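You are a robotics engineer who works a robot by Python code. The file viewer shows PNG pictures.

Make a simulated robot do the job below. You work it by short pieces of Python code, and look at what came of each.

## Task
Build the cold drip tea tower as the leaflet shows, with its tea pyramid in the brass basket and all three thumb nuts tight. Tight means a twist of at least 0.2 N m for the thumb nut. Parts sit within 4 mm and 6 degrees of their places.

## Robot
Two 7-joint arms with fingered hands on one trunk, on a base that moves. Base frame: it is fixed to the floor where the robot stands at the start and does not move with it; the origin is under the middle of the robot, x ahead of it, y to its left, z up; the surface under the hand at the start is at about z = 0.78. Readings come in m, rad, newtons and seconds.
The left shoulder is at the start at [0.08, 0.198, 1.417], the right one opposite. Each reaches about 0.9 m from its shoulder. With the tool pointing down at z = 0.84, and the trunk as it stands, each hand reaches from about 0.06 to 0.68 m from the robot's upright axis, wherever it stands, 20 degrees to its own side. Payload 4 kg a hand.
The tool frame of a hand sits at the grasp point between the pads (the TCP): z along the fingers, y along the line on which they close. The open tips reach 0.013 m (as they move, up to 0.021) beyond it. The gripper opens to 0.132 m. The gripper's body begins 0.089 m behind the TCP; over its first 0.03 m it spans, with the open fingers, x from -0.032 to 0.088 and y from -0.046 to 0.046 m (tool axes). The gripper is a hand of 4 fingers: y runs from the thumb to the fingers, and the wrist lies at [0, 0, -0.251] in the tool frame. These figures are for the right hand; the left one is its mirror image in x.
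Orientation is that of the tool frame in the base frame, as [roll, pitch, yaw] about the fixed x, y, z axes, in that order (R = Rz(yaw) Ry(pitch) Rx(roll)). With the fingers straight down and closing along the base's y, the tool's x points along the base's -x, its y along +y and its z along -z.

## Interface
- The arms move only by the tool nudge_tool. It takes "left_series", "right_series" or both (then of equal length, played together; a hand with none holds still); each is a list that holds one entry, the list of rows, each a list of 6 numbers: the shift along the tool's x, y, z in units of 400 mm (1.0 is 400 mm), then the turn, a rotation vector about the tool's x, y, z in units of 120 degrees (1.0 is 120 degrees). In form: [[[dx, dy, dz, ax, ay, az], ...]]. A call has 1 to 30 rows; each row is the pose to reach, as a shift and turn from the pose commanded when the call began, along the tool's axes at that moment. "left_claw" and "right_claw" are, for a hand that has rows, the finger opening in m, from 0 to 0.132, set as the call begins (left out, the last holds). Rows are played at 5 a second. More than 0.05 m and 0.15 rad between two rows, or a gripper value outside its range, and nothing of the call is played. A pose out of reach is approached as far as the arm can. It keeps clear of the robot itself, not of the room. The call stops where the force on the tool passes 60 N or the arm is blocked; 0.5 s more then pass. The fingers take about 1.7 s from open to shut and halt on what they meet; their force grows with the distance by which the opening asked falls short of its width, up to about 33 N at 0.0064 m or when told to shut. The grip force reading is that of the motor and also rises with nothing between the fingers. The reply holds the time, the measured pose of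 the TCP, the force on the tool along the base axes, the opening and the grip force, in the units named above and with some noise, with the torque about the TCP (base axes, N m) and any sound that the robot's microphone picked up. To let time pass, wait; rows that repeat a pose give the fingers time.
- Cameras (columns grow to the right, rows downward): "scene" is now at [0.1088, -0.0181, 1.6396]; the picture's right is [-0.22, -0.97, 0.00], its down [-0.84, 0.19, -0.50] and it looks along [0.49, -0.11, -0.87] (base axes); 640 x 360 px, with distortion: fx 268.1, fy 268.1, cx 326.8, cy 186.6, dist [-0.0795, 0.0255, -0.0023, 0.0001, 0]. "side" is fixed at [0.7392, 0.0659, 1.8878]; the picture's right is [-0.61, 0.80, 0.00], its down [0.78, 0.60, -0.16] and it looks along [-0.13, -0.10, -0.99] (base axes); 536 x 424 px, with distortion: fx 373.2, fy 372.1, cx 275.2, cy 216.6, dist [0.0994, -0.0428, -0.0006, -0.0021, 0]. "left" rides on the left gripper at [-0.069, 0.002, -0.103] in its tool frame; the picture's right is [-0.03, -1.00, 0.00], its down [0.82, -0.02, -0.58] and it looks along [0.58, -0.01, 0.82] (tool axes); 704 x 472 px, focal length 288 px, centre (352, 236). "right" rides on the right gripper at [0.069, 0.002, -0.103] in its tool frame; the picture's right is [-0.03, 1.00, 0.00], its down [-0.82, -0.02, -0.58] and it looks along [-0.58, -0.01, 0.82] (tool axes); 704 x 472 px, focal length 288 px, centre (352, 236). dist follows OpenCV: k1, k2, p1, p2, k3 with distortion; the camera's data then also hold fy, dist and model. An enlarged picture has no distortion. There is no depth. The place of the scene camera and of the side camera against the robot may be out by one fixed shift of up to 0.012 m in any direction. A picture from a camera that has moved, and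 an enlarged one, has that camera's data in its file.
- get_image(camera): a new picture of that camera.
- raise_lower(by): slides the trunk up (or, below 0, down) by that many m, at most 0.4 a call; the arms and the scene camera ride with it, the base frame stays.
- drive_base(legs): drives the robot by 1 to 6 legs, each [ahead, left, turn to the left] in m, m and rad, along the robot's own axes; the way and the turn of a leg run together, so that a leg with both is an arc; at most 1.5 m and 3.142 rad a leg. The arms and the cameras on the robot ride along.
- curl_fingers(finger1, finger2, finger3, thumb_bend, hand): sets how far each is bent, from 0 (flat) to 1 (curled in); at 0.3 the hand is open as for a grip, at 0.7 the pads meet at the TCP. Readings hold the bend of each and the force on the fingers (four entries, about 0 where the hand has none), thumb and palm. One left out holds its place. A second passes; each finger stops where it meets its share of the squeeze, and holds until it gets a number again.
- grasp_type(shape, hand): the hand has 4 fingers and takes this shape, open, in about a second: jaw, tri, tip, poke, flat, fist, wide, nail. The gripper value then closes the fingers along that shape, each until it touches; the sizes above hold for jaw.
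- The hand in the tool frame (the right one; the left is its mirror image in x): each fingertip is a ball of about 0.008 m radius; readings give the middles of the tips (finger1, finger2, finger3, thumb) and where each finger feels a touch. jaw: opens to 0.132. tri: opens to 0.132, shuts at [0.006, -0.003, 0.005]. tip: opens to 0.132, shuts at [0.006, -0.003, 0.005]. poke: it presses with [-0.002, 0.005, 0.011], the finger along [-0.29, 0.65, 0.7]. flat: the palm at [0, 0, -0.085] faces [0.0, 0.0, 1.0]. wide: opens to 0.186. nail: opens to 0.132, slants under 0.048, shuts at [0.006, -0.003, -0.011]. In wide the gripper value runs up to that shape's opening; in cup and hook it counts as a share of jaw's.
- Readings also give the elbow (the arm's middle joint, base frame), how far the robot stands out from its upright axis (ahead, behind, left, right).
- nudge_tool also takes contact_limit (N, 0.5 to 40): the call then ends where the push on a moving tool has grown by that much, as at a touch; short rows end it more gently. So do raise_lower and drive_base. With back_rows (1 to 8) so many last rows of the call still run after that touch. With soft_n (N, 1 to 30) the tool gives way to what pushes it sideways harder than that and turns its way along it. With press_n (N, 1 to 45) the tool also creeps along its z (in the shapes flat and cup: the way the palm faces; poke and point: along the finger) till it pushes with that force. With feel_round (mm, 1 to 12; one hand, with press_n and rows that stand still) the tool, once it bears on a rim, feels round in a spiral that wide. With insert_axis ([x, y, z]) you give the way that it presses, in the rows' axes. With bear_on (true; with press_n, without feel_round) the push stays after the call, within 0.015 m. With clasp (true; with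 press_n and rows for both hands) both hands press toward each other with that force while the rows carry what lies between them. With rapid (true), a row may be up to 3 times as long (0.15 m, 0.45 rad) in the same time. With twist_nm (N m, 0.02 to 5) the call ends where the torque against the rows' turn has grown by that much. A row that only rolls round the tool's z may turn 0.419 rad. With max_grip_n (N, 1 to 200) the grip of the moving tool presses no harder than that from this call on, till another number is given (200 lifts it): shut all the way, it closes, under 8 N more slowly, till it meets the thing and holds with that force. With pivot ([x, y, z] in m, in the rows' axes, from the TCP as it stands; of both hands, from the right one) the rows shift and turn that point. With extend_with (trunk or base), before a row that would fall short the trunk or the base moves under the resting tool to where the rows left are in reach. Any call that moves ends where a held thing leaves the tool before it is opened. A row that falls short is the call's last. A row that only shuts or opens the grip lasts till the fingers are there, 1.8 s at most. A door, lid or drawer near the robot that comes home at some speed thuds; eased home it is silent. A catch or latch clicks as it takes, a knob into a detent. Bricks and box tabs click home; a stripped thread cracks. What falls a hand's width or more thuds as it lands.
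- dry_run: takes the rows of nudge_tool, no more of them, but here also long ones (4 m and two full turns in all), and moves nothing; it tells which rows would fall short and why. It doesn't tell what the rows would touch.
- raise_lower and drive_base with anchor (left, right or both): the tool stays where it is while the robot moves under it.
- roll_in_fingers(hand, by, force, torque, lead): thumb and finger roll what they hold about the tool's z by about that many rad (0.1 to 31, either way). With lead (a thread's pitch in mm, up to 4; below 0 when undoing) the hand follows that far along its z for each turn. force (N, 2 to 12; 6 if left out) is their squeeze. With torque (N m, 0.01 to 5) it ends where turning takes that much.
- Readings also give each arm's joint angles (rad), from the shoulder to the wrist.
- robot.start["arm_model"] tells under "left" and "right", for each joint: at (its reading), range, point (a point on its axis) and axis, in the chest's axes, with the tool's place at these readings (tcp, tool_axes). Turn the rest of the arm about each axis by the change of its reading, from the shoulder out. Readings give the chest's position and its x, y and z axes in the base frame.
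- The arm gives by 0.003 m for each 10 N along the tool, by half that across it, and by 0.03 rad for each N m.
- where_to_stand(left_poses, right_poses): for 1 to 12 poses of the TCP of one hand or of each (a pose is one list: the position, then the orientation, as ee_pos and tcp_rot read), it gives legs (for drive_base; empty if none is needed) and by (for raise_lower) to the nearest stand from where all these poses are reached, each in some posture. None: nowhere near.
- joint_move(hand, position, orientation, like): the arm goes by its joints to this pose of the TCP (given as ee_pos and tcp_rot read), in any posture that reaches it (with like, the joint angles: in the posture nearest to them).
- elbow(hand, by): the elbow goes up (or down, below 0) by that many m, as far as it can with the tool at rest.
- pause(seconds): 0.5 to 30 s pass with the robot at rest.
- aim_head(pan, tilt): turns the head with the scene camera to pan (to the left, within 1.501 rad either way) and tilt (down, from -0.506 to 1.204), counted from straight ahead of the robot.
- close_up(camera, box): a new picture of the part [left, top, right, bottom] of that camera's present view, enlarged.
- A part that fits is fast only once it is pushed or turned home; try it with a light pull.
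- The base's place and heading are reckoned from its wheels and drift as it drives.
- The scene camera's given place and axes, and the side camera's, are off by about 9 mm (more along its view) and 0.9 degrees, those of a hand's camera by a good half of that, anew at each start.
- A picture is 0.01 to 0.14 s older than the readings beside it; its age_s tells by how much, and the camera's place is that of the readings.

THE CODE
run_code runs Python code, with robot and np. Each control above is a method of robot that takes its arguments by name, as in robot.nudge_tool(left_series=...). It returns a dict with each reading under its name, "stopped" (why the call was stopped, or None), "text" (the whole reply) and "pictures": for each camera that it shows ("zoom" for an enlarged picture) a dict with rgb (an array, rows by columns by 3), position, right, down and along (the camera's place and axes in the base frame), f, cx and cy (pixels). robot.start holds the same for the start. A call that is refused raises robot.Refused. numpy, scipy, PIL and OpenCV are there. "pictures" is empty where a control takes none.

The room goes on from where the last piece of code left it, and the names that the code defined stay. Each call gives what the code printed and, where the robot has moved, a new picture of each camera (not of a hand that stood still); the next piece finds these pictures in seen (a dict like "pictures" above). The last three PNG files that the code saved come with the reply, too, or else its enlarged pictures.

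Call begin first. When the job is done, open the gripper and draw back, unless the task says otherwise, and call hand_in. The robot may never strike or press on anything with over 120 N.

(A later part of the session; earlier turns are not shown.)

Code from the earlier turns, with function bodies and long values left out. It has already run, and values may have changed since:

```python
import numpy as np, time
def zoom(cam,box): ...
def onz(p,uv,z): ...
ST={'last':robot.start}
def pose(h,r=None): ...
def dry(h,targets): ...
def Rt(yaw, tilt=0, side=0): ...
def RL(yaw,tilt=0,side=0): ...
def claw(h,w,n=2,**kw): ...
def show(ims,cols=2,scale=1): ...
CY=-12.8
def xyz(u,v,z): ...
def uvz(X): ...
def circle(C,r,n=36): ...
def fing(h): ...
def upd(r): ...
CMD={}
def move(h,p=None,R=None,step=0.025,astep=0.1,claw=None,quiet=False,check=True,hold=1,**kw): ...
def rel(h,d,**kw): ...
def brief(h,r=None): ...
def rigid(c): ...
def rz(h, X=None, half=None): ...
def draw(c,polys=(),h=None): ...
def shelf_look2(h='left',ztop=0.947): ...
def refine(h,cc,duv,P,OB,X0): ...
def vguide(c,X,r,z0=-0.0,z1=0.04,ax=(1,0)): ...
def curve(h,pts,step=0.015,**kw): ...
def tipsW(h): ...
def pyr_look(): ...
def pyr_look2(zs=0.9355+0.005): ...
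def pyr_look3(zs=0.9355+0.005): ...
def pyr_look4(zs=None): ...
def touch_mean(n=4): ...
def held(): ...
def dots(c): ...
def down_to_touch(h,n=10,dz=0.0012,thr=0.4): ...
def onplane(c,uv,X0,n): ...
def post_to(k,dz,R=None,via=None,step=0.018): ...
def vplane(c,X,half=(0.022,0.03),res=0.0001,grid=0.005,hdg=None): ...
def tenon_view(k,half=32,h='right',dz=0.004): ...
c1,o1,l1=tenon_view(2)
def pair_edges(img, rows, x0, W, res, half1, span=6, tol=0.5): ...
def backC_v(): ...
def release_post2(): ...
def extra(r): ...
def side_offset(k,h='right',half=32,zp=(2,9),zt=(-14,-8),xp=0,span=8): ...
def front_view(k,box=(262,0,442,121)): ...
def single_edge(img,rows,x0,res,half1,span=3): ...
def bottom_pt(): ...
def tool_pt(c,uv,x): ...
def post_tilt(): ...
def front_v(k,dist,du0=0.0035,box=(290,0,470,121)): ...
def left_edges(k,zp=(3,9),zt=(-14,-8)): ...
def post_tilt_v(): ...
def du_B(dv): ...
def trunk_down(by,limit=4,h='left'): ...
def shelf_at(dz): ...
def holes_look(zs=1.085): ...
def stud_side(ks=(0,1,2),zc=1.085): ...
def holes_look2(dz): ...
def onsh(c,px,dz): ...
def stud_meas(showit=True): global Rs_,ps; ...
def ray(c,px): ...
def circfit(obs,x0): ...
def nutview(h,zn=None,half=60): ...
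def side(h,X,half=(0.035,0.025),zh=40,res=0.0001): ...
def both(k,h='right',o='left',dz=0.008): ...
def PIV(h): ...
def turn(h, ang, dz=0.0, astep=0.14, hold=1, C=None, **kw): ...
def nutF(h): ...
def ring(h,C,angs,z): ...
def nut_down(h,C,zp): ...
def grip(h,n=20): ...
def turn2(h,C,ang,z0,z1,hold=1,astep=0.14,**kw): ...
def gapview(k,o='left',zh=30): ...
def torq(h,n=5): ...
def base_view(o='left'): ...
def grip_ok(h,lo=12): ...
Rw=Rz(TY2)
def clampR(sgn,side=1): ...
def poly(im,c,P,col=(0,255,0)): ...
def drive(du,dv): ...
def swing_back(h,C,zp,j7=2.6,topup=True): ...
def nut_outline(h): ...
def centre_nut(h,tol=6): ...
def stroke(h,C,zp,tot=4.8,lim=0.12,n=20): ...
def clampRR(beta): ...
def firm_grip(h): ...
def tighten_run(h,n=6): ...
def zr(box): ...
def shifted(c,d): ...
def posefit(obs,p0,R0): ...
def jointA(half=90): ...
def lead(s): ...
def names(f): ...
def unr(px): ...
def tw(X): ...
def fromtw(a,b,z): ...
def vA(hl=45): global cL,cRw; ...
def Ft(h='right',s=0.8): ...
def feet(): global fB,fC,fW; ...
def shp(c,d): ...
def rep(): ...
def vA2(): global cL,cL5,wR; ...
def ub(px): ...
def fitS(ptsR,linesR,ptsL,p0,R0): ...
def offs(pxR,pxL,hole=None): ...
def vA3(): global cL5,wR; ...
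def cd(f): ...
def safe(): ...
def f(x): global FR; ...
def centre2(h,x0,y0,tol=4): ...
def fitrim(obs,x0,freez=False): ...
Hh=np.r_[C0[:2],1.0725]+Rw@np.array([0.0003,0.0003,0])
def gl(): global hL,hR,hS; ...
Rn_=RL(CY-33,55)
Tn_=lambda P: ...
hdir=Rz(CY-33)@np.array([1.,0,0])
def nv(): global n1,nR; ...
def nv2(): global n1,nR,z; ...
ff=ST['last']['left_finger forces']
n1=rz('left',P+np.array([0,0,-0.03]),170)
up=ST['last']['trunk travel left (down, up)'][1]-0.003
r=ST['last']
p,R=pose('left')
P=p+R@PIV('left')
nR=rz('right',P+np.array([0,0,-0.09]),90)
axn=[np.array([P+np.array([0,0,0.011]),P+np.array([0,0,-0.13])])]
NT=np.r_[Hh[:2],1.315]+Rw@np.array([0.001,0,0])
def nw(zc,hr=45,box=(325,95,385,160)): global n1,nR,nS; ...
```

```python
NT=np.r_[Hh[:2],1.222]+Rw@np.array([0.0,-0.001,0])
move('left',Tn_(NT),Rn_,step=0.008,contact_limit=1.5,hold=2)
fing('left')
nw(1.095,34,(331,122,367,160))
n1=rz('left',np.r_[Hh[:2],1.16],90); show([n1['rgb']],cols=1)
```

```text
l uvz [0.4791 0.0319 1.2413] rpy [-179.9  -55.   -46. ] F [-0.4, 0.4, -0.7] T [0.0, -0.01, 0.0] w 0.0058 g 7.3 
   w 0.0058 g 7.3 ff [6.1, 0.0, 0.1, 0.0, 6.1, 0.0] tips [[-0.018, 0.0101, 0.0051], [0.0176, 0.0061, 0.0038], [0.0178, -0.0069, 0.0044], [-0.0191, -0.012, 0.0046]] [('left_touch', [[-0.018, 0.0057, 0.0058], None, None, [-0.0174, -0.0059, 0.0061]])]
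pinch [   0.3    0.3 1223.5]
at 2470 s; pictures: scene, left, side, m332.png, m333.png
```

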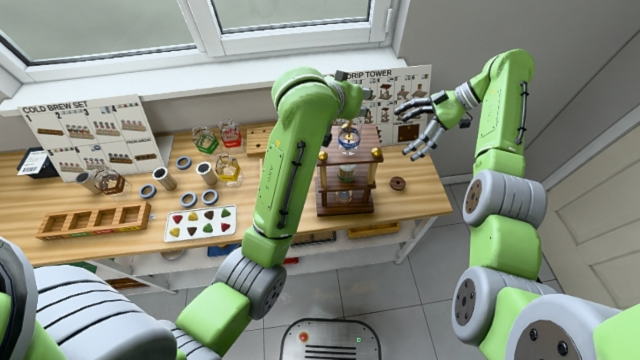

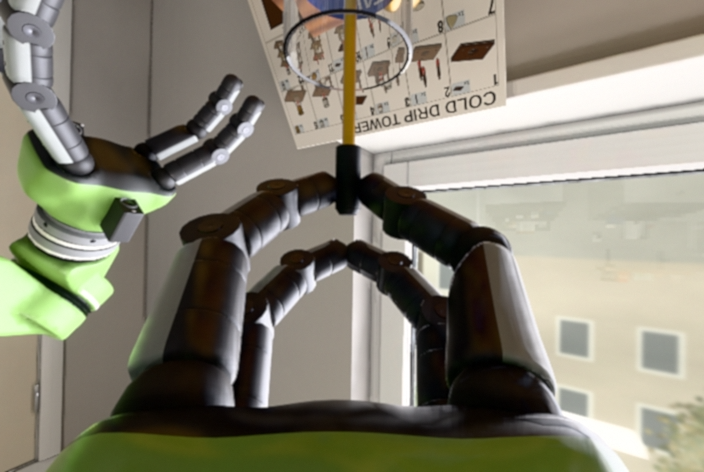

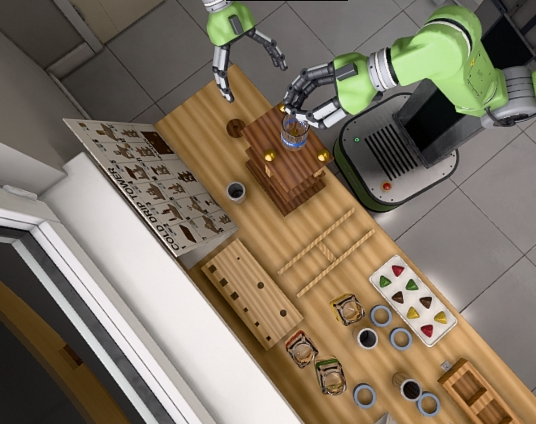

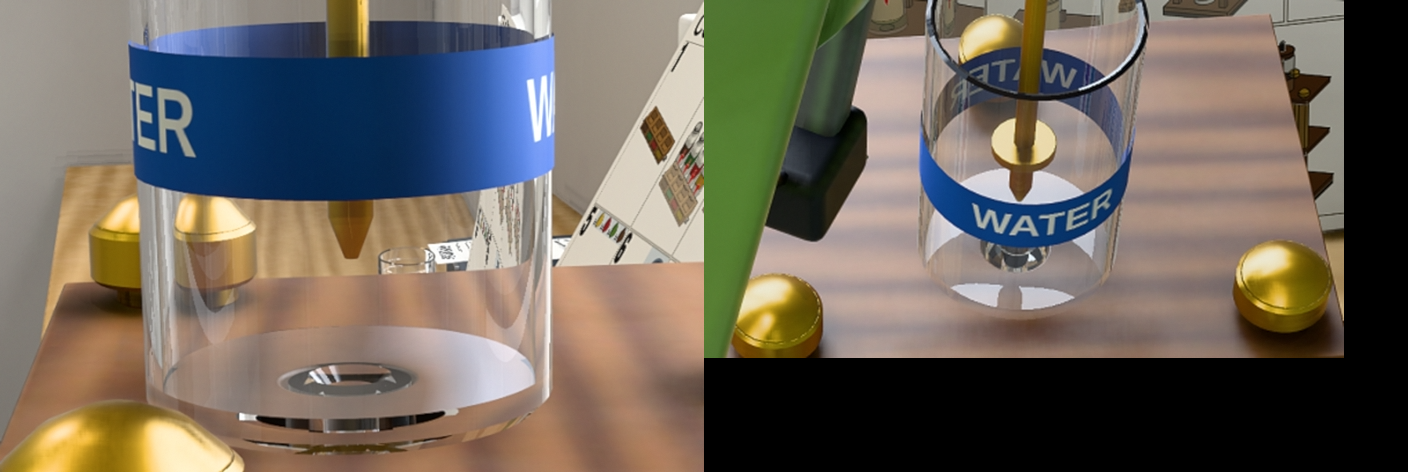

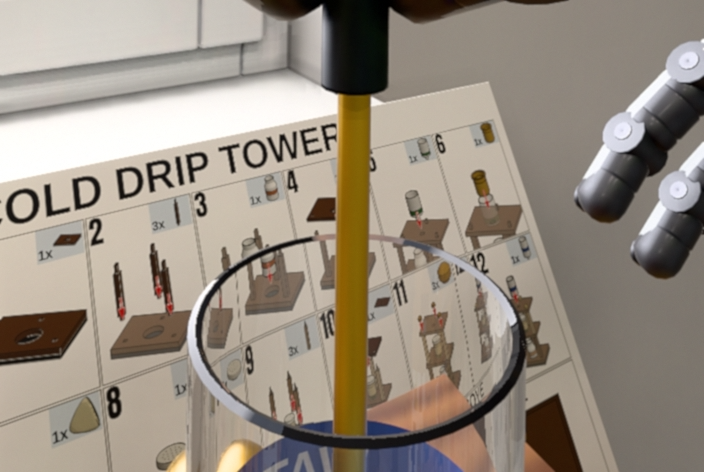

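```python
trunk_down(0.027,1.8,'left'); Ft('left',0.5); fing('left')
nw(1.09,30,(331,122,367,160))
```

```text
trunk: went down 26.5 mm None [-0.0571, 0.1809, 1.3963]
l uvz [0.4793 0.0314 1.2148] rpy [-179.9  -55.   -46. ] F [-0.6, 0.8, -0.5] T [0.01, -0.01, -0.02] w 0.0058 g 7.4 
  F tower [ 0.3  0.5 -0.2] T [ 0.02  0.01 -0.02] tcp [   6.4   -2.6 1214.7]
   w 0.0058 g 7.5 ff [6.1, 0.0, 0.1, 0.0, 6.2, 0.0] tips [[-0.018, 0.0101, 0.0051], [0.0176, 0.0061, 0.0038], [0.0178, -0.0069, 0.0044], [-0.0191, -0.012, 0.0046]] [('left_touch', [[-0.0187, 0.006, 0.0061], None, None, [-0.0182, -0.0059, 0.0068]])]
pinch [   0.6   -0.1 1196.9]
at 2472 s; pictures: scene, right, left, side, m334.png
```

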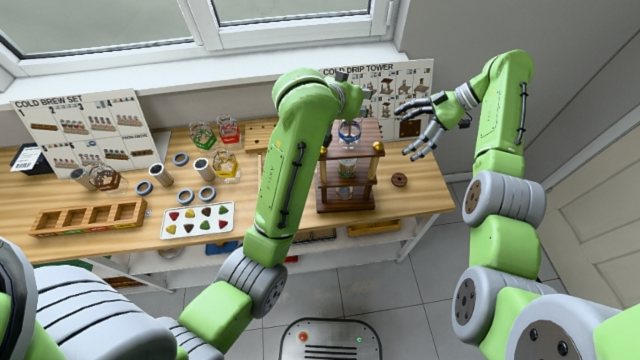

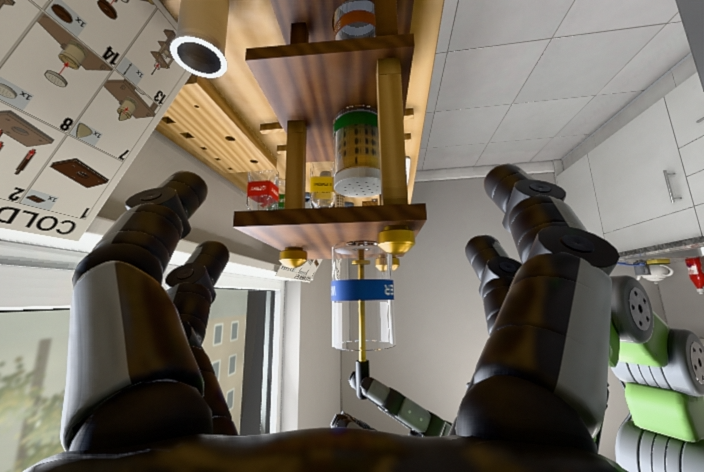

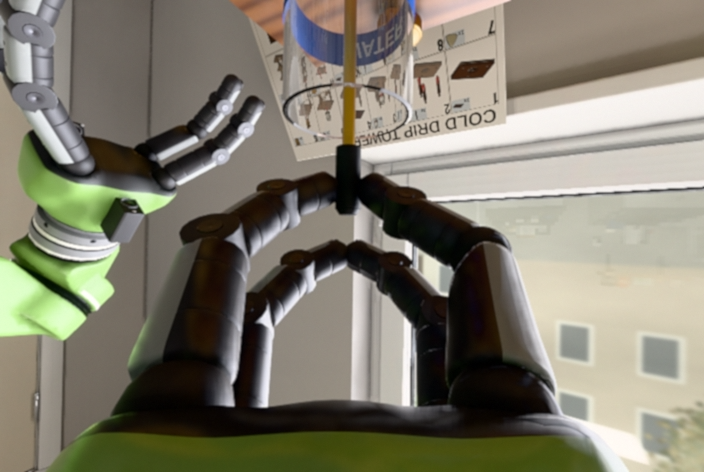

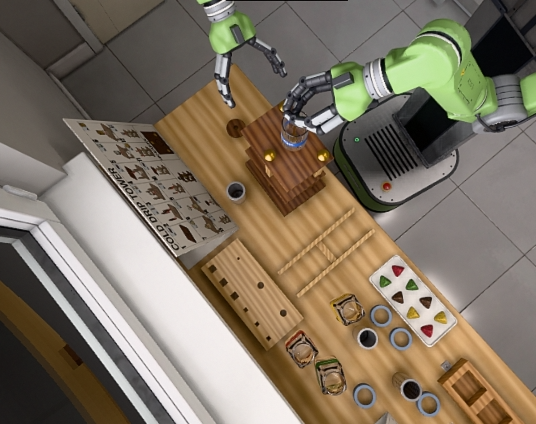

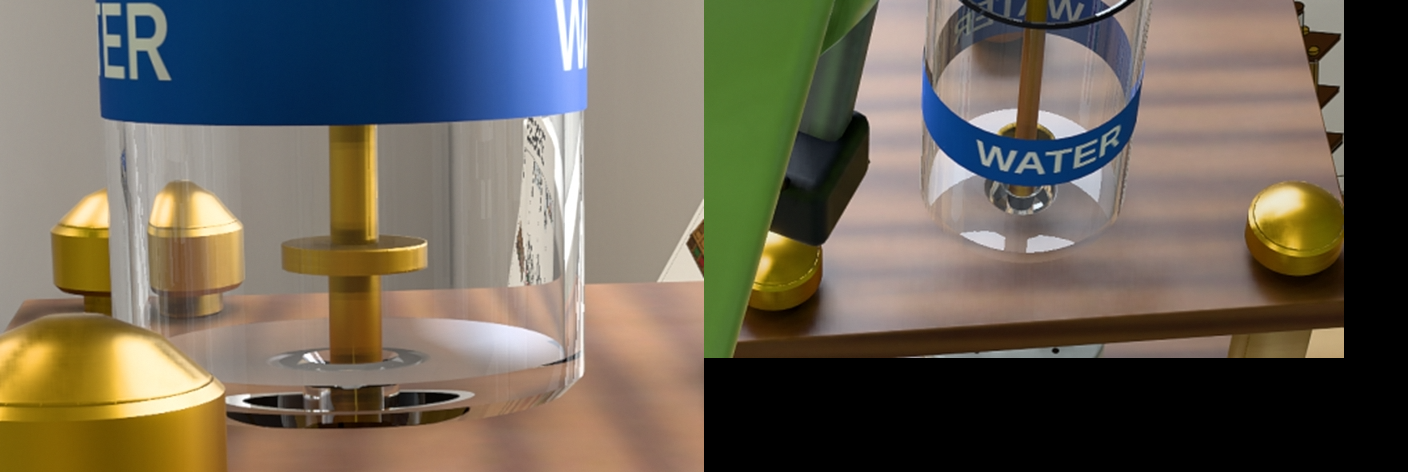

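```python
trunk_down(0.009,1.8,'left'); F=Ft('left',0.5)
for i in range(3):
    if F[2]>0.6 or ST['last']['stopped']: break
    trunk_down(0.0015,1.8,'left'); st=ST['last']['stopped']; F=Ft('left',0.5)
    if st: break
fing('left')
nw(1.09,30,(331,112,367,150))
```

```text
trunk: went down 9.3 mm None [-0.055, 0.1815, 1.3882]
l uvz [0.4794 0.0309 1.2054] rpy [-179.9  -55.   -46. ] F [0.0, -0.4, -0.7] T [0.04, 0.03, -0.01] w 0.0058 g 6.6 
  F tower [ 0.2 -0.2  0. ] T [-0.02  0.01  0.  ] tcp [   6.7   -3.2 1205.4]
trunk: went down 1.3 mm None [-0.0557, 0.1816, 1.3866]
l uvz [0.4769 0.031  1.2041] rpy [-179.9  -55.   -46. ] F [-0.1, 1.4, -0.9] T [-0.01, 0.03, 0.0] w 0.0058 g 6.9 
  F tower [-0.2 -0.2 -0.8] T [0.03 0.01 0.05] tcp [   4.1   -3.1 1203.8]
  >> stopped: the force on the tool changed by as much as was asked; the commanded pose is now the measured one
trunk: went down -0.1 mm the force on the tool changed by as much as was asked; the commanded pose is now the measured one [-0.057, 0.182, 1.3847]
l uvz [0.4794 0.0315 1.2039] rpy [-179.7  -54.9  -45.9] F [0.4, 1.0, 0.4] T [0.0, -0.01, -0.02] w 0.0058 g 6.9 STOP the force on the tool changed by as much as was asked; the commanded pose i
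  F tower [-0.3  0.3  0.5] T [ 0.   -0.01 -0.01] tcp [   6.4   -2.6 1204. ]
   w 0.0058 g 6.8 ff [6.2, 0.1, 0.0, 0.0, 6.2, 0.0] tips [[-0.018, 0.0101, 0.0051], [0.0176, 0.0061, 0.0038], [0.0178, -0.0069, 0.0044], [-0.0191, -0.012, 0.0046]] [('left_touch', [[-0.0176, 0.0061, 0.0057], None, None, [-0.0187, -0.0058, 0.0055]])]
pinch [   0.5   -0.1 1186.2]
at 2477 s; pictures: scene, right, left, side, m335.png
```

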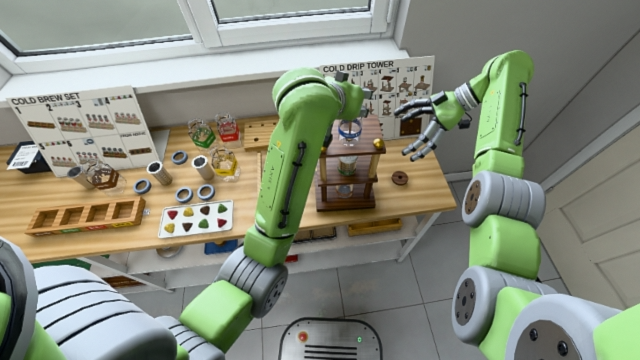

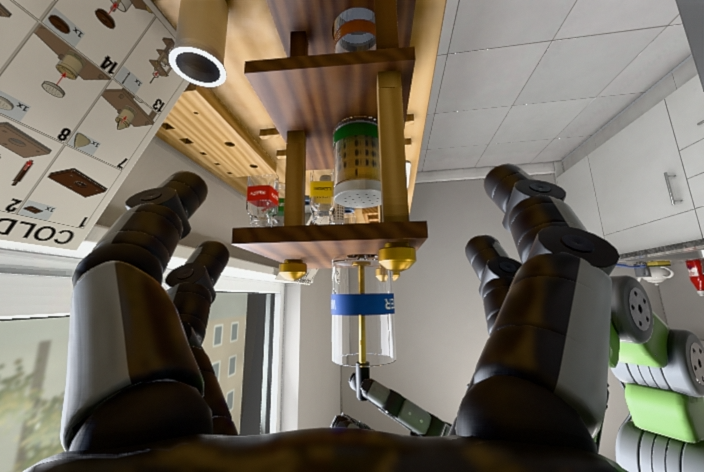

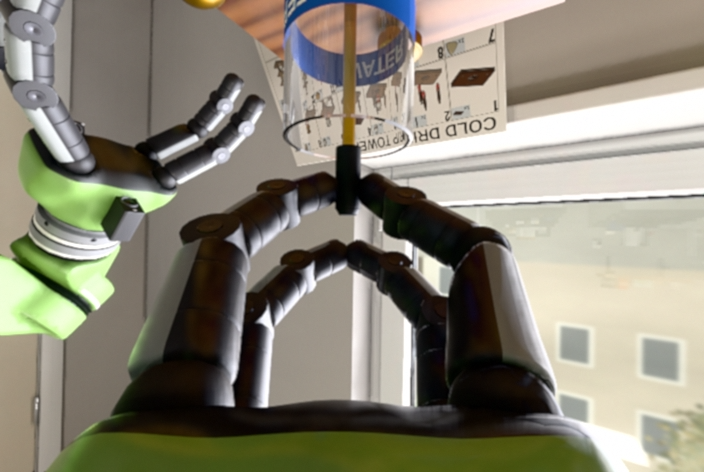

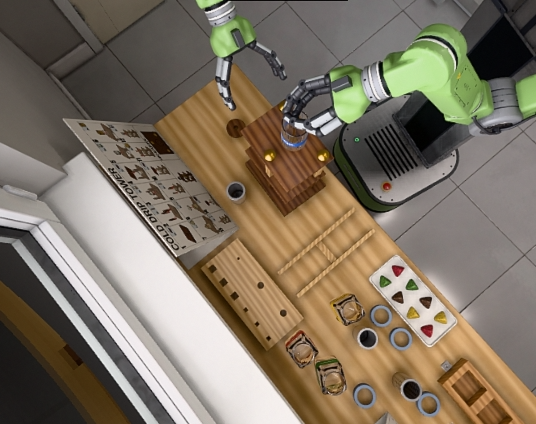

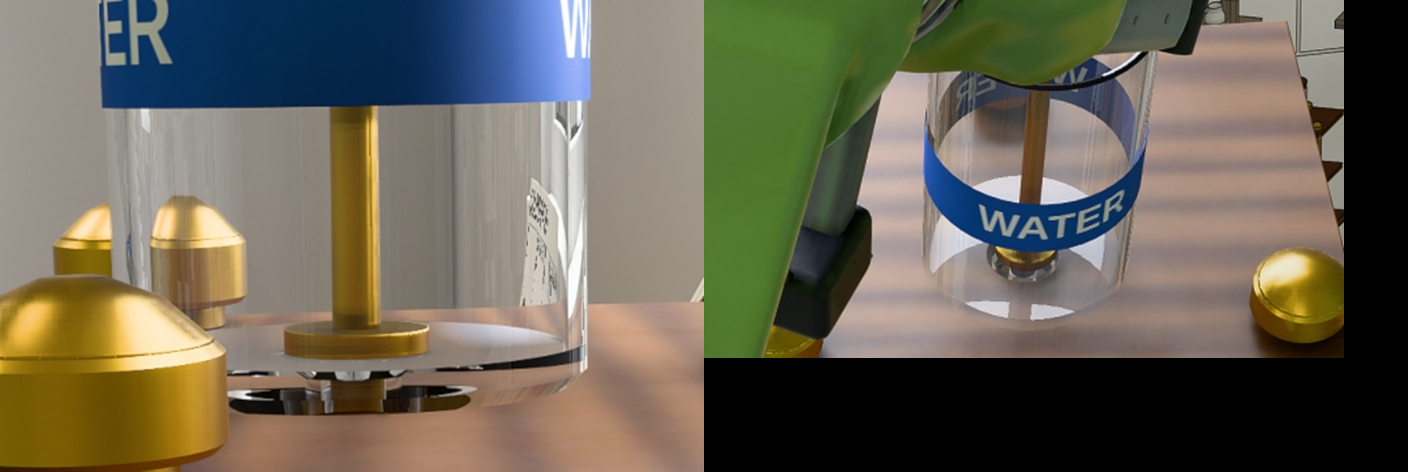

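```python
claw('left',0.034,n=4); fing('left')
up=ST['last']['trunk travel left (down, up)'][1]-0.003
upd(robot.raise_lower(by=up,contact_limit=3)); CMD.clear()
rel('left',-0.05*hdir+np.array([0,0,0.0]),step=0.008,contact_limit=2)
nR=rz('right',np.r_[Hh[:2],1.14],80); n1=rz('left',np.r_[Hh[:2],1.16],90)
axn=[np.array([np.r_[Hh[:2],1.197],np.r_[Hh[:2],1.078]]),circle(np.r_[Hh[:2],1.1635],0.0285,48)]
show([draw(nR,axn),draw(n1,axn)],cols=2)
```

```text
w 0.0342 g 0.1 ff [0.0, 0.0, 0.0, 0.1, 0.0, 0.0] tips [[-0.0185, 0.0251, 0.0053], [0.0186, 0.0248, 0.0051], [0.0177, -0.0244, 0.0048], [-0.019, -0.0245, 0.0055]] []
l uvz [0.4369 0.0581 1.2452] rpy [-179.7  -55.1  -46.1] F [0.6, -0.4, -0.1] T [-0.02, -0.01, -0.04] w 0.0342 g 0.2
at 2485 s; pictures: scene, right, left, side, m336.png
```

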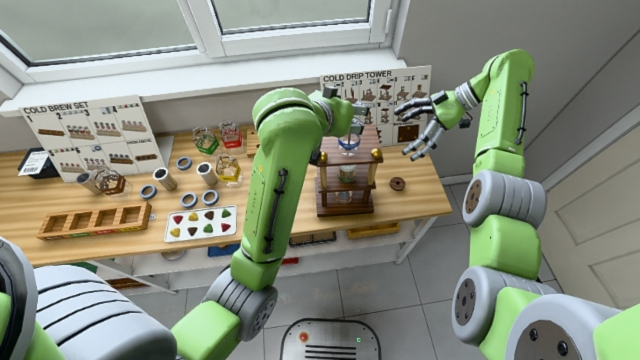

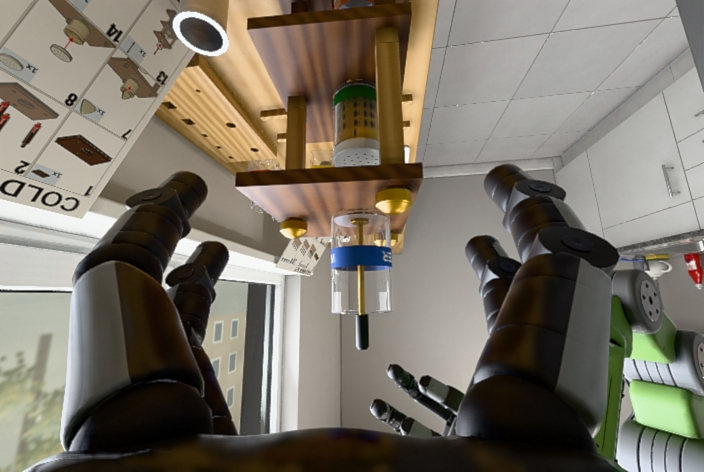

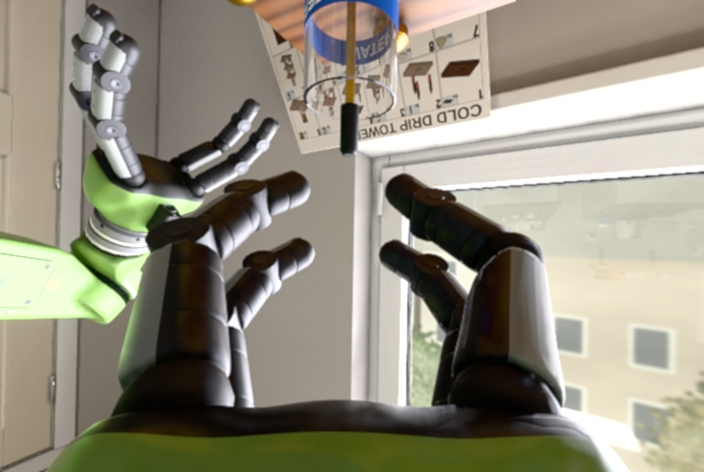

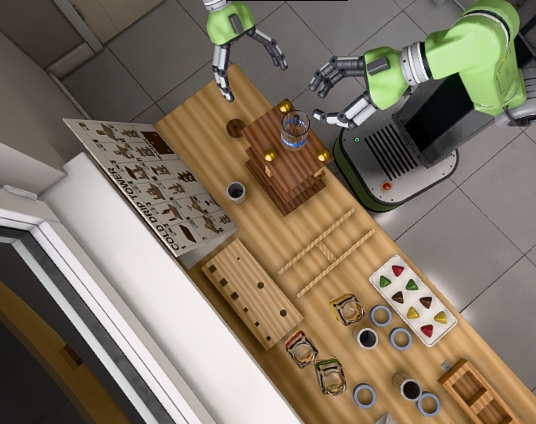

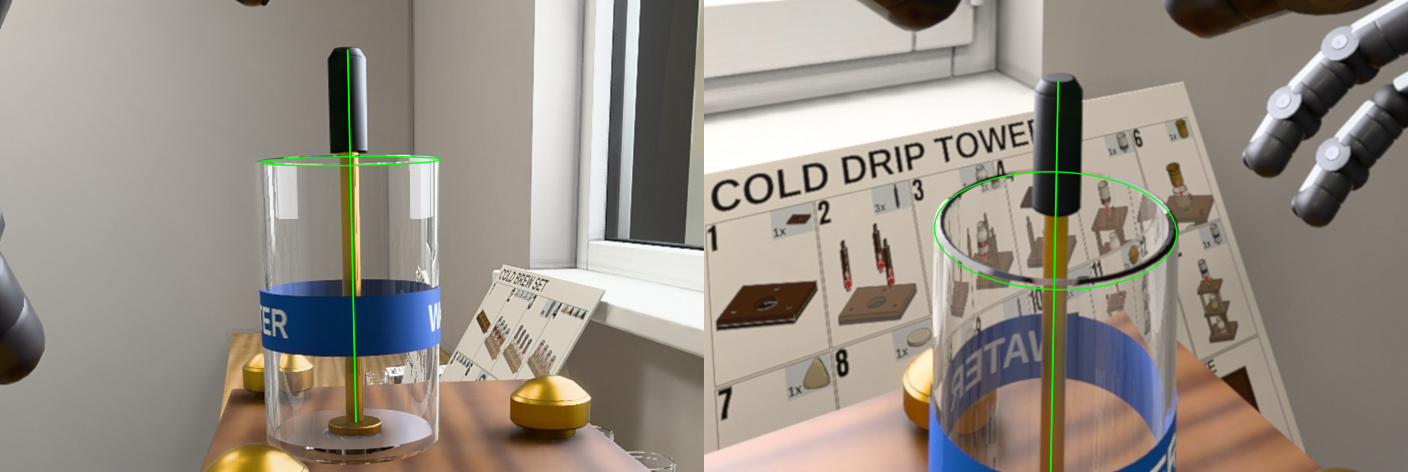

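```python
move('left',fromtw(-95,130,1225),RL(CY-55,55),step=0.015,contact_limit=3)
L0=xyz(0.505,-0.178,0.795)
Rlid=Rt(CY+80,0)
claw('right',0.075,n=3)
curve('right',[(xyz(0.48,-0.20,1.08),Rt(CY+80,25)),(L0+np.array([0,0,0.17]),Rlid)],contact_limit=3)
print(dry('right',[(L0+np.array([0,0,0.07]),Rlid),(L0,Rlid)]))
move('right',L0+np.array([0,0,0.07]),Rlid,step=0.015,contact_limit=3)
print(ST['last']['chest position'],ST['last']['right_joint angles']); brief('left')
l1=rz('right',L0,70); show([draw(l1,[circle(L0,0.029,48)])],cols=1)
```

```text
l uvz [0.387  0.1692 1.2284] rpy [179.4 -55.1 -67.2] F [0.5, -0.6, -0.6] T [0.02, -0.01, 0.0] w 0.0342 g 0.1 
r uvz [ 0.5044 -0.1766  0.9643] rpy [-179.8    0.3 -112.7] F [1.9, -0.8, -0.7] T [0.01, 0.04, 0.0] w 0.0745 g 0.0 
right hand would fall short: row 1, 2 (row 1: the arm is stretched; short by 0.012 m and 0.0 rad; the last pose is in reach with the trunk moved by -0.1 m; with extend_with the robot looks for a place from which the rows are in reach)
Traceback (most recent call last):
  File "code377", line 7, in <module>
    move('right',L0+np.array([0,0,0.07]),Rlid,step=0.015,contact_limit=3)
    ~~~~^^^^^^^^^^^^^^^^^^^^^^^^^^^^^^^^^^^^^^^^^^^^^^^^^^^^^^^^^^^^^^^^^
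  File "code36", line 25, in move
    if 'every row is in reach' not in d: raise RuntimeError(d)
                                         ^^^^^^^^^^^^^^^^^^^^^
RuntimeError: right hand would fall short: row 7, 8 (row 7: the arm is stretched; short by 0.014 m and 0.0 rad; the last pose is in reach with the trunk moved by -0.15 m; with extend_with the robot looks for a place from which the rows are in reach)
at 2501 s; pictures: scene, right, left, side
```

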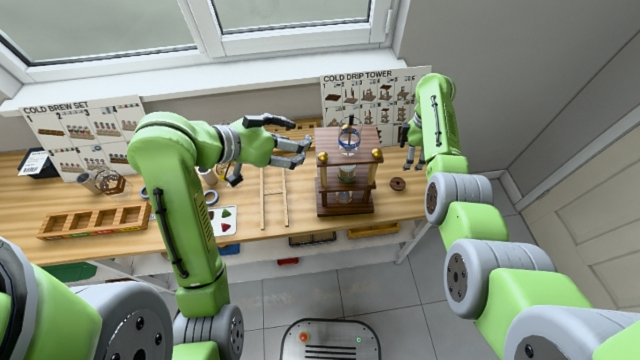

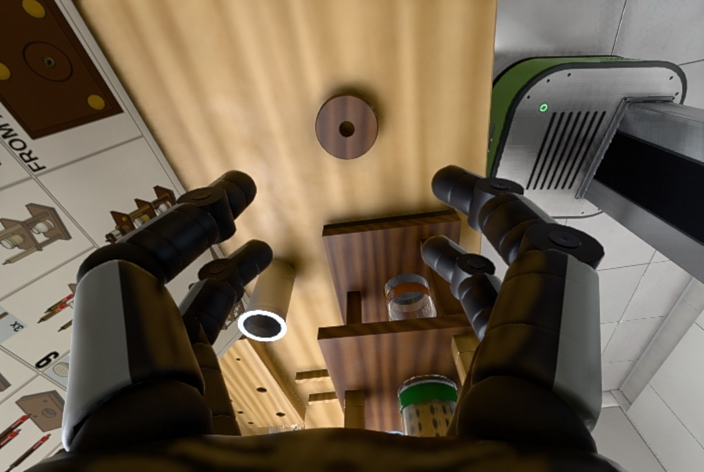

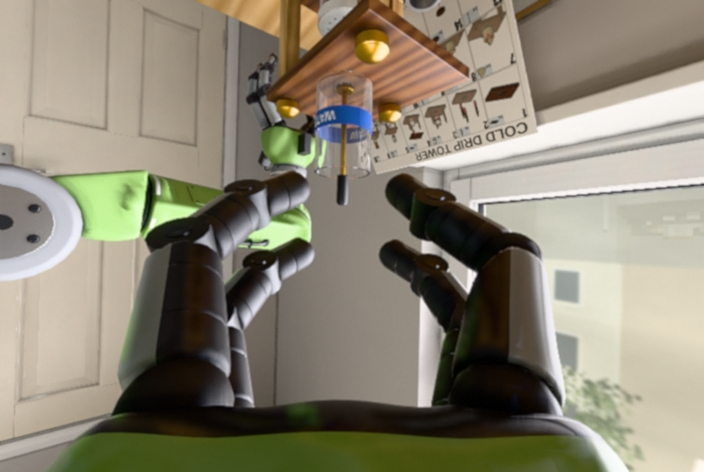

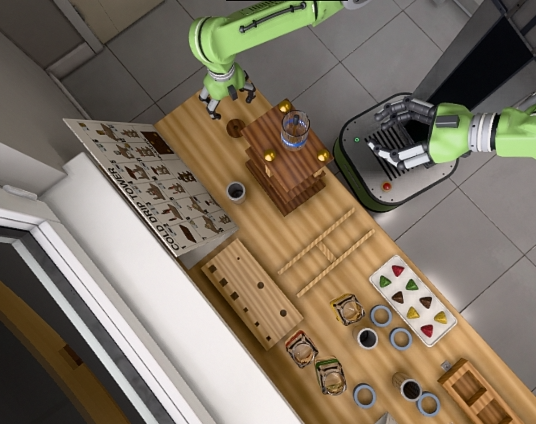

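```python
move('left',fromtw(-115,160,1240),RL(CY-55,55),step=0.015,contact_limit=3)
move('right',L0+np.array([0,0,0.215]),Rlid,step=0.015,contact_limit=3)
upd(robot.raise_lower(by=-0.15,contact_limit=5)); CMD.clear(); print(ST['last']['stopped'])
brief('right');brief('left')
print(dry('right',[(L0,Rlid)]))
l1=rz('right',L0,70); show([draw(l1,[circle(L0,0.029,48),circle(L0,0.0075,24)])],cols=1)
```

```text
l uvz [0.3652 0.2034 1.2401] rpy [-179.9  -54.8  -67.6] F [0.3, 0.0, -0.1] T [0.0, -0.04, 0.01] w 0.0342 g 0.1 
r uvz [ 0.5061 -0.1773  1.0109] rpy [-179.7    0.2 -112.7] F [0.1, -0.7, -0.8] T [0.01, 0.02, 0.0] w 0.0745 g 0.0 
None
r uvz [ 0.505  -0.1769  0.8607] rpy [-179.8    0.3 -112.7] F [0.5, -0.1, 0.0] T [-0.01, 0.04, 0.0] w 0.0745 g 0.0 
l uvz [0.3657 0.2023 1.0896] rpy [-179.9  -54.8  -67.6] F [1.3, -0.1, 0.4] T [-0.03, 0.02, 0.02] w 0.0342 g 0.2 
every row is in reach
at 2515 s; pictures: scene, right, left, side, m337.png
```

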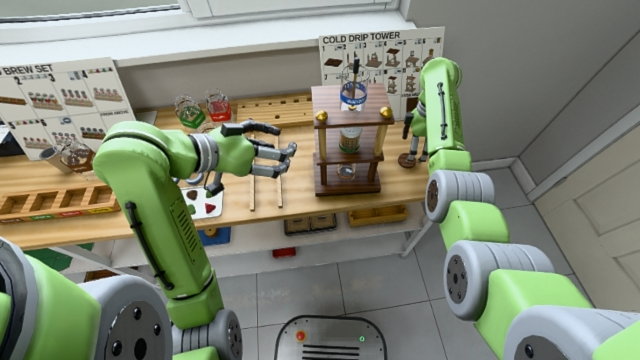

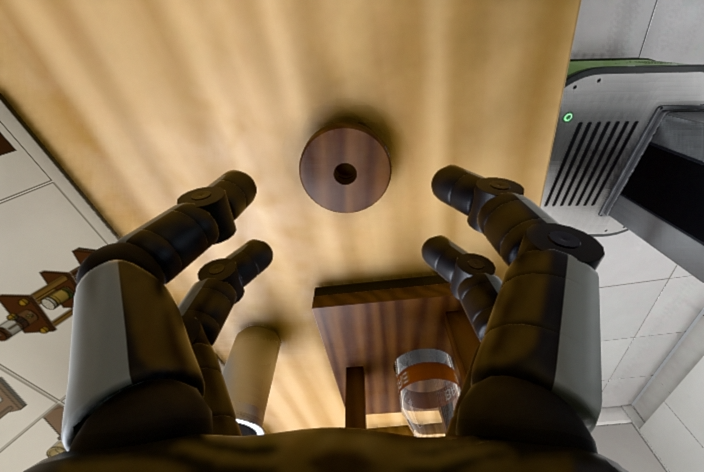

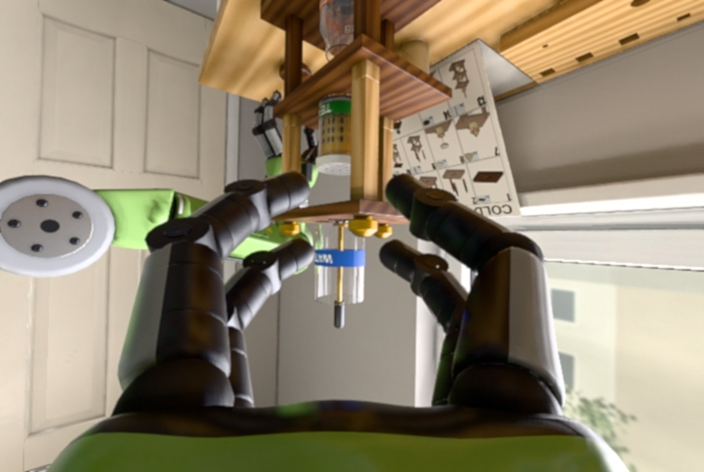

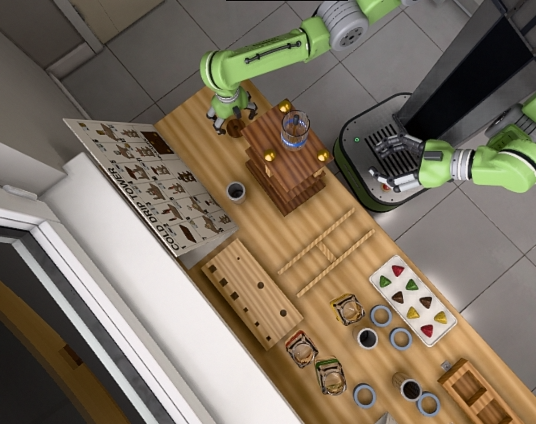

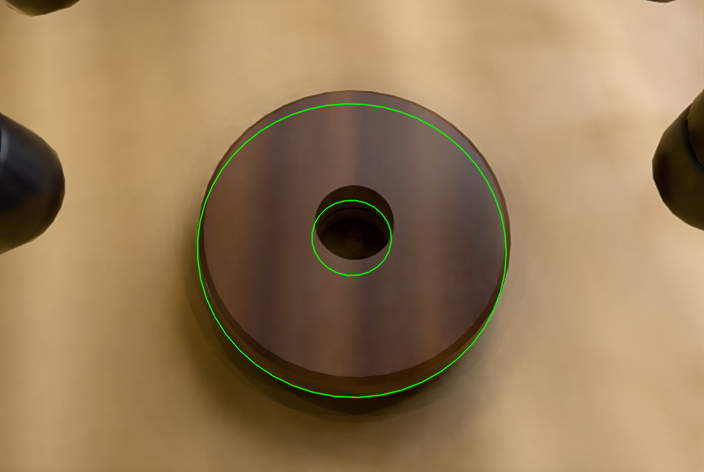

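```python
for zz in (0.795,0.797,0.799): print(zz,uvz(onz(l1,(354.5,222),zz)))
L1=onz(l1,(354.5,222),0.797)
move('right',np.r_[L1[:2],0.818],Rlid,step=0.008,contact_limit=3,hold=2)
l2=rz('right',L1,100); show([draw(l2,[circle(L1,0.0283,48),circle(L1,0.0075,24)],'right')],cols=1)
```

```text
0.795 [ 0.5062 -0.1753  0.795 ]
0.797 [ 0.506  -0.1761  0.797 ]
0.799 [ 0.5058 -0.177   0.799 ]
r uvz [ 0.5067 -0.1778  0.8173] rpy [-180.    -0.2 -112.5] F [-0.4, 0.4, 0.5] T [0.01, -0.03, 0.03] w 0.0745 g 0.0
at 2517 s; pictures: scene, right, side, m338.png
```

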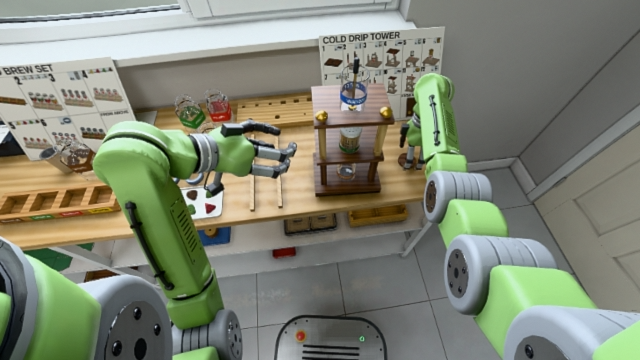

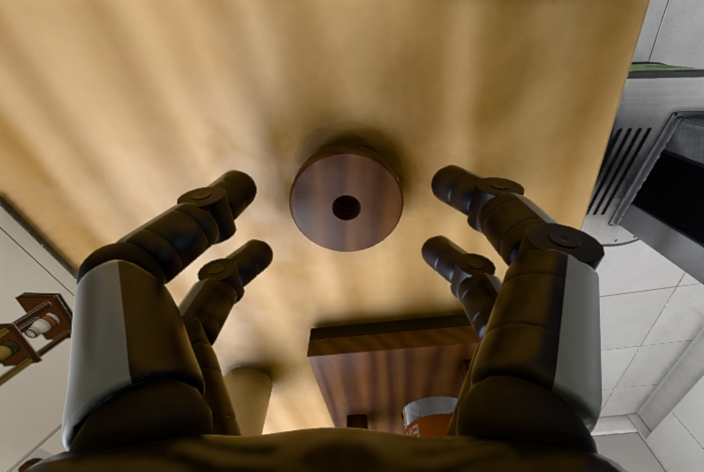

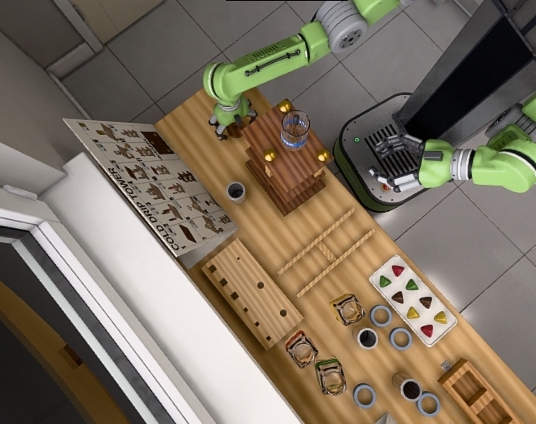

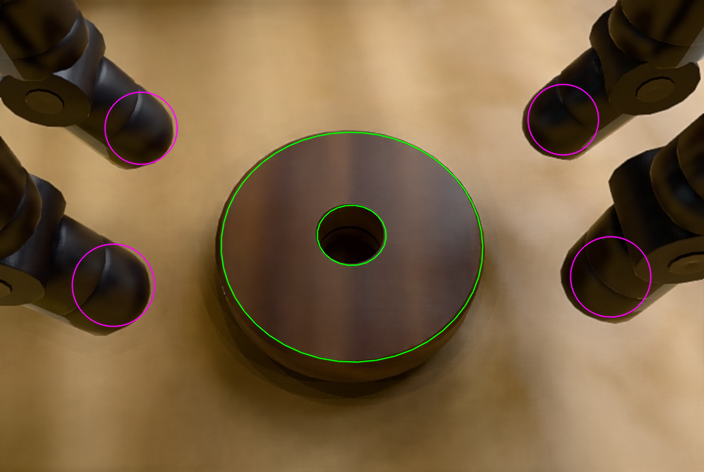

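```python
claw('right',0.062,n=2)
move('right',np.r_[L1[:2],0.7975],Rlid,step=0.004,contact_limit=2,hold=2)
fing('right')
zz=pose('right')[0][2]
if abs(zz-0.7975)>0.0012:
    rel('right',[0,0,0.7975-zz],step=0.002,check=False,hold=2)
claw('right',0.030,n=6,max_grip_n=7)
brief('right');fing('right')
zg=pose('right')[0][2]
ff=ST['last']['right_finger forces']
if min(ff[i] for i in (0,1,2,4))>2.5:
    upd(robot.raise_lower(by=0.02,contact_limit=5)); CMD.clear(); print(ST['last']['stopped']); fing('right'); Ft('right',0.5)
p,R=pose('right'); Lt=p+R@np.array([0,0,zg-0.797])
l3=rz('right',Lt,110); show([draw(l3,[circle(Lt,0.0283,48),circle(Lt,0.0075,24)],'right')],cols=1)
```

```text
r uvz [ 0.5055 -0.1762  0.7994] rpy [ 179.9   -0.3 -113.1] F [-0.7, 0.3, -0.7] T [-0.01, -0.01, -0.01] w 0.0616 g 0.0 
   w 0.0616 g 0.0 ff [0.0, 0.0, 0.0, 0.0, 0.0, 0.0] tips [[0.0179, 0.0392, 0.0047], [-0.0175, 0.0387, 0.0053], [-0.0179, -0.0386, 0.0051], [0.0179, -0.0387, 0.006]] []
r uvz [ 0.5057 -0.1761  0.7972] rpy [ 179.9   -0.2 -113.1] F [-0.3, -0.7, -0.3] T [-0.02, 0.0, 0.0] w 0.0616 g 0.0 
r uvz [ 0.506  -0.1759  0.7967] rpy [ 179.9   -0.3 -113.1] F [-0.6, -1.2, -0.4] T [-0.04, -0.03, 0.01] w 0.0448 g 7.2 
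   w 0.0448 g 7.2 ff [5.0, 6.4, 5.9, 0.0, 5.0, 0.0] tips [[0.0176, 0.0298, 0.0051], [-0.0181, 0.0298, 0.0045], [-0.018, -0.0295, 0.0049], [0.0191, -0.0289, 0.0051]] [('right_touch', [[0.0139, 0.025, 0.0057], [-0.015, 0.0253, 0.0053], [-0.0148, -0.0258, 0.0058], [0.0156, -0.0255, 0.005]])]
None
   w 0.0448 g 6.9 ff [4.9, 6.4, 5.8, 0.0, 5.0, 0.1] tips [[0.0176, 0.0298, 0.0051], [-0.0181, 0.0298, 0.0045], [-0.018, -0.0295, 0.0049], [0.0191, -0.0289, 0.0051]] [('right_touch', [[0.0142, 0.0243, 0.0047], [-0.0154, 0.0258, 0.0052], [-0.015, -0.0257, 0.0047], [0.0145, -0.0255, 0.0054]])]
  F tower [-0.1 -0.2 -0.2] T [ 0.02  0.05 -0.01] tcp [  45.  -208.4  815.4]
at 2525 s; pictures: scene, right, left, side, m339.png
```

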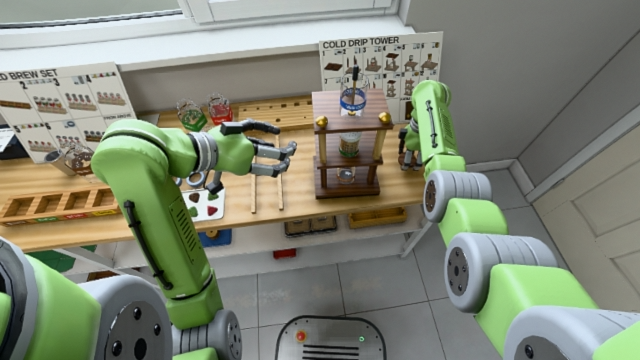

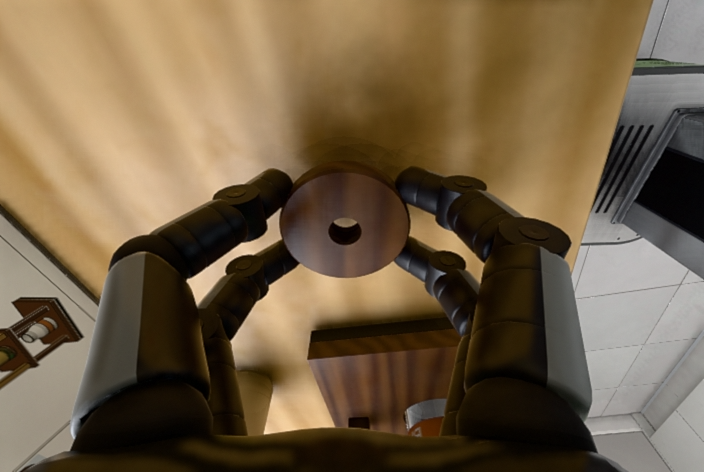

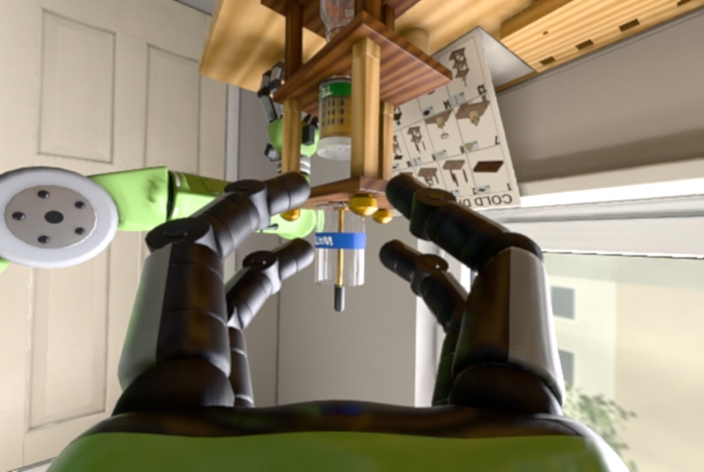

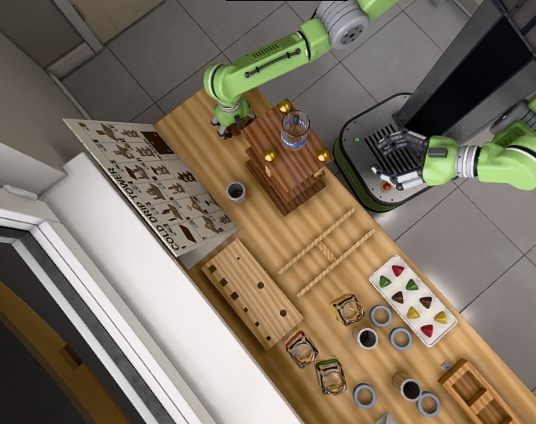

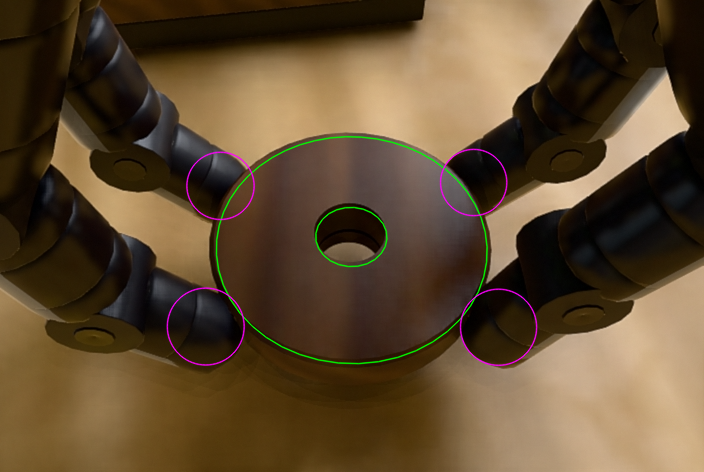

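```python
up=ST['last']['trunk travel left (down, up)'][1]-0.003
upd(robot.raise_lower(by=up)); CMD.clear()
brief('right')
seq=[(xyz(0.52,-0.17,1.10),Rlid),(xyz(0.52,-0.15,1.225),Rlid),(np.r_[Hh[:2],1.225],Rlid),(np.r_[Hh[:2],1.17],Rlid)]
print(dry('right',seq))
print(ST['last']['right_joint angles'])
```

```text
r uvz [ 0.5059 -0.1766  0.9449] rpy [ 179.9   -0.3 -113.1] F [0.4, -1.1, 0.0] T [-0.01, 0.0, 0.0] w 0.0451 g 7.4 
every row is in reach
[0.052, 0.745, 0.171, 0.67, 0.621, -1.932, -2.562]
at 2527 s; pictures: scene, right, left, side
```

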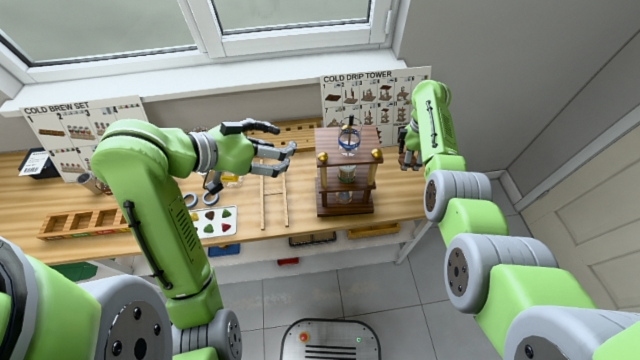

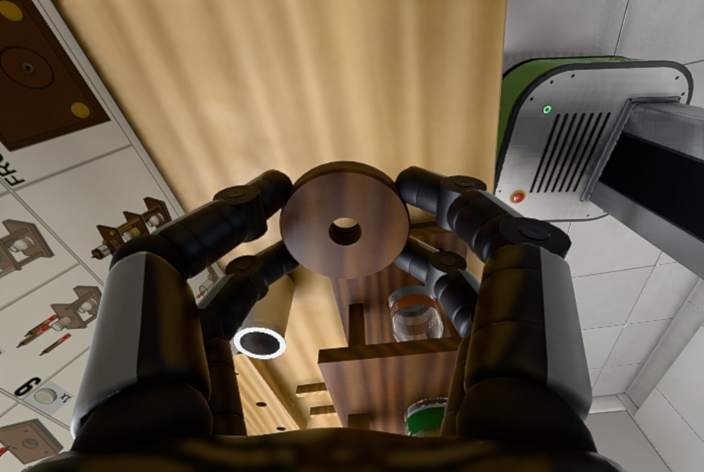

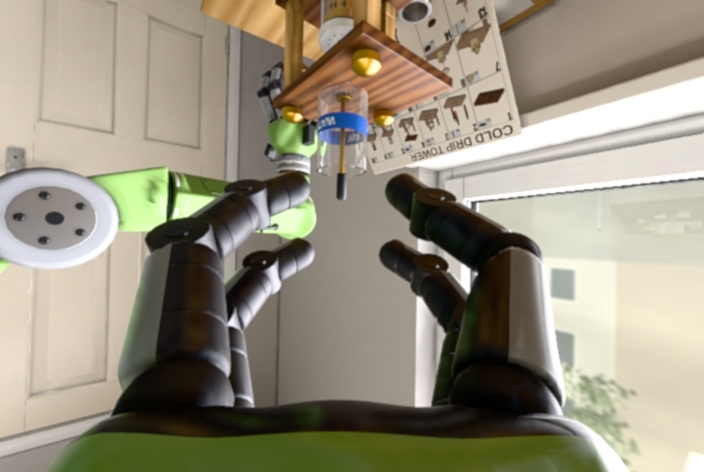

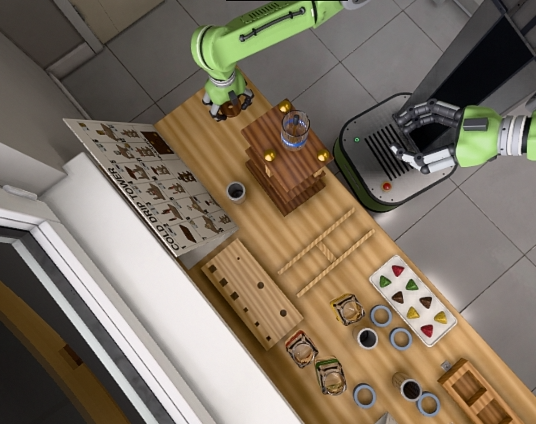

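```python
claw('left',0.09,n=3)
move('left',fromtw(-100,135,1150),RL(CY-55,58),step=0.012,contact_limit=2)
curve('right',[(xyz(0.52,-0.17,1.10),Rlid),(xyz(0.52,-0.15,1.226),Rlid),(fromtw(10,-60,1226),Rlid)],step=0.012,contact_limit=3)
fing('right'); print(ST['last']['right_joint angles'],ST['last']['chest position']); brief('left')
NTop=np.r_[Hh[:2],1.198]
l4=rz('right',NTop,110); p,R=pose('right')
lL=rz('left',(NTop+p)/2,70)
mod=[circle(NTop,0.0035,16),circle(np.r_[Hh[:2],1.1635],0.0285,48),circle(p+np.array([0,0,0.001]),0.0283,48),circle(p+np.array([0,0,-0.015]),0.0075,24)]
show([draw(l4,mod),draw(lL,mod)],cols=2)
```

```text
l uvz [0.3775 0.1746 1.1516] rpy [180.  -58.  -68.1] F [-0.8, 0.8, 0.0] T [0.0, 0.0, -0.02] w 0.086 g 0.0 
r uvz [ 0.4804 -0.0267  1.227 ] rpy [ 179.9    0.2 -112.9] F [0.6, 0.3, -0.3] T [-0.04, -0.02, -0.03] w 0.0447 g 7.3 
   w 0.0447 g 7.3 ff [5.6, 6.4, 6.7, 0.1, 5.0, 0.0] tips [[0.0182, 0.0288, 0.0053], [-0.0181, 0.0298, 0.0045], [-0.018, -0.0295, 0.0049], [0.019, -0.0295, 0.0056]] [('right_touch', [[0.0138, 0.0252, 0.0051], [-0.0159, 0.0243, 0.0049], [-0.0144, -0.0258, 0.0046], [0.0148, -0.026, 0.0047]])]
[-0.208, 0.606, 1.302, 0.115, 1.175, -2.724, -1.763] [-0.0562, 0.1836, 1.4281]
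l uvz [0.3784 0.1758 1.1512] rpy [-180.   -58.2  -68.3] F [-0.6, -0.1, 0.2] T [-0.02, -0.05, 0.0] w 0.086 g 0.1
at 2551 s; pictures: scene, right, left, side, m340.png
```

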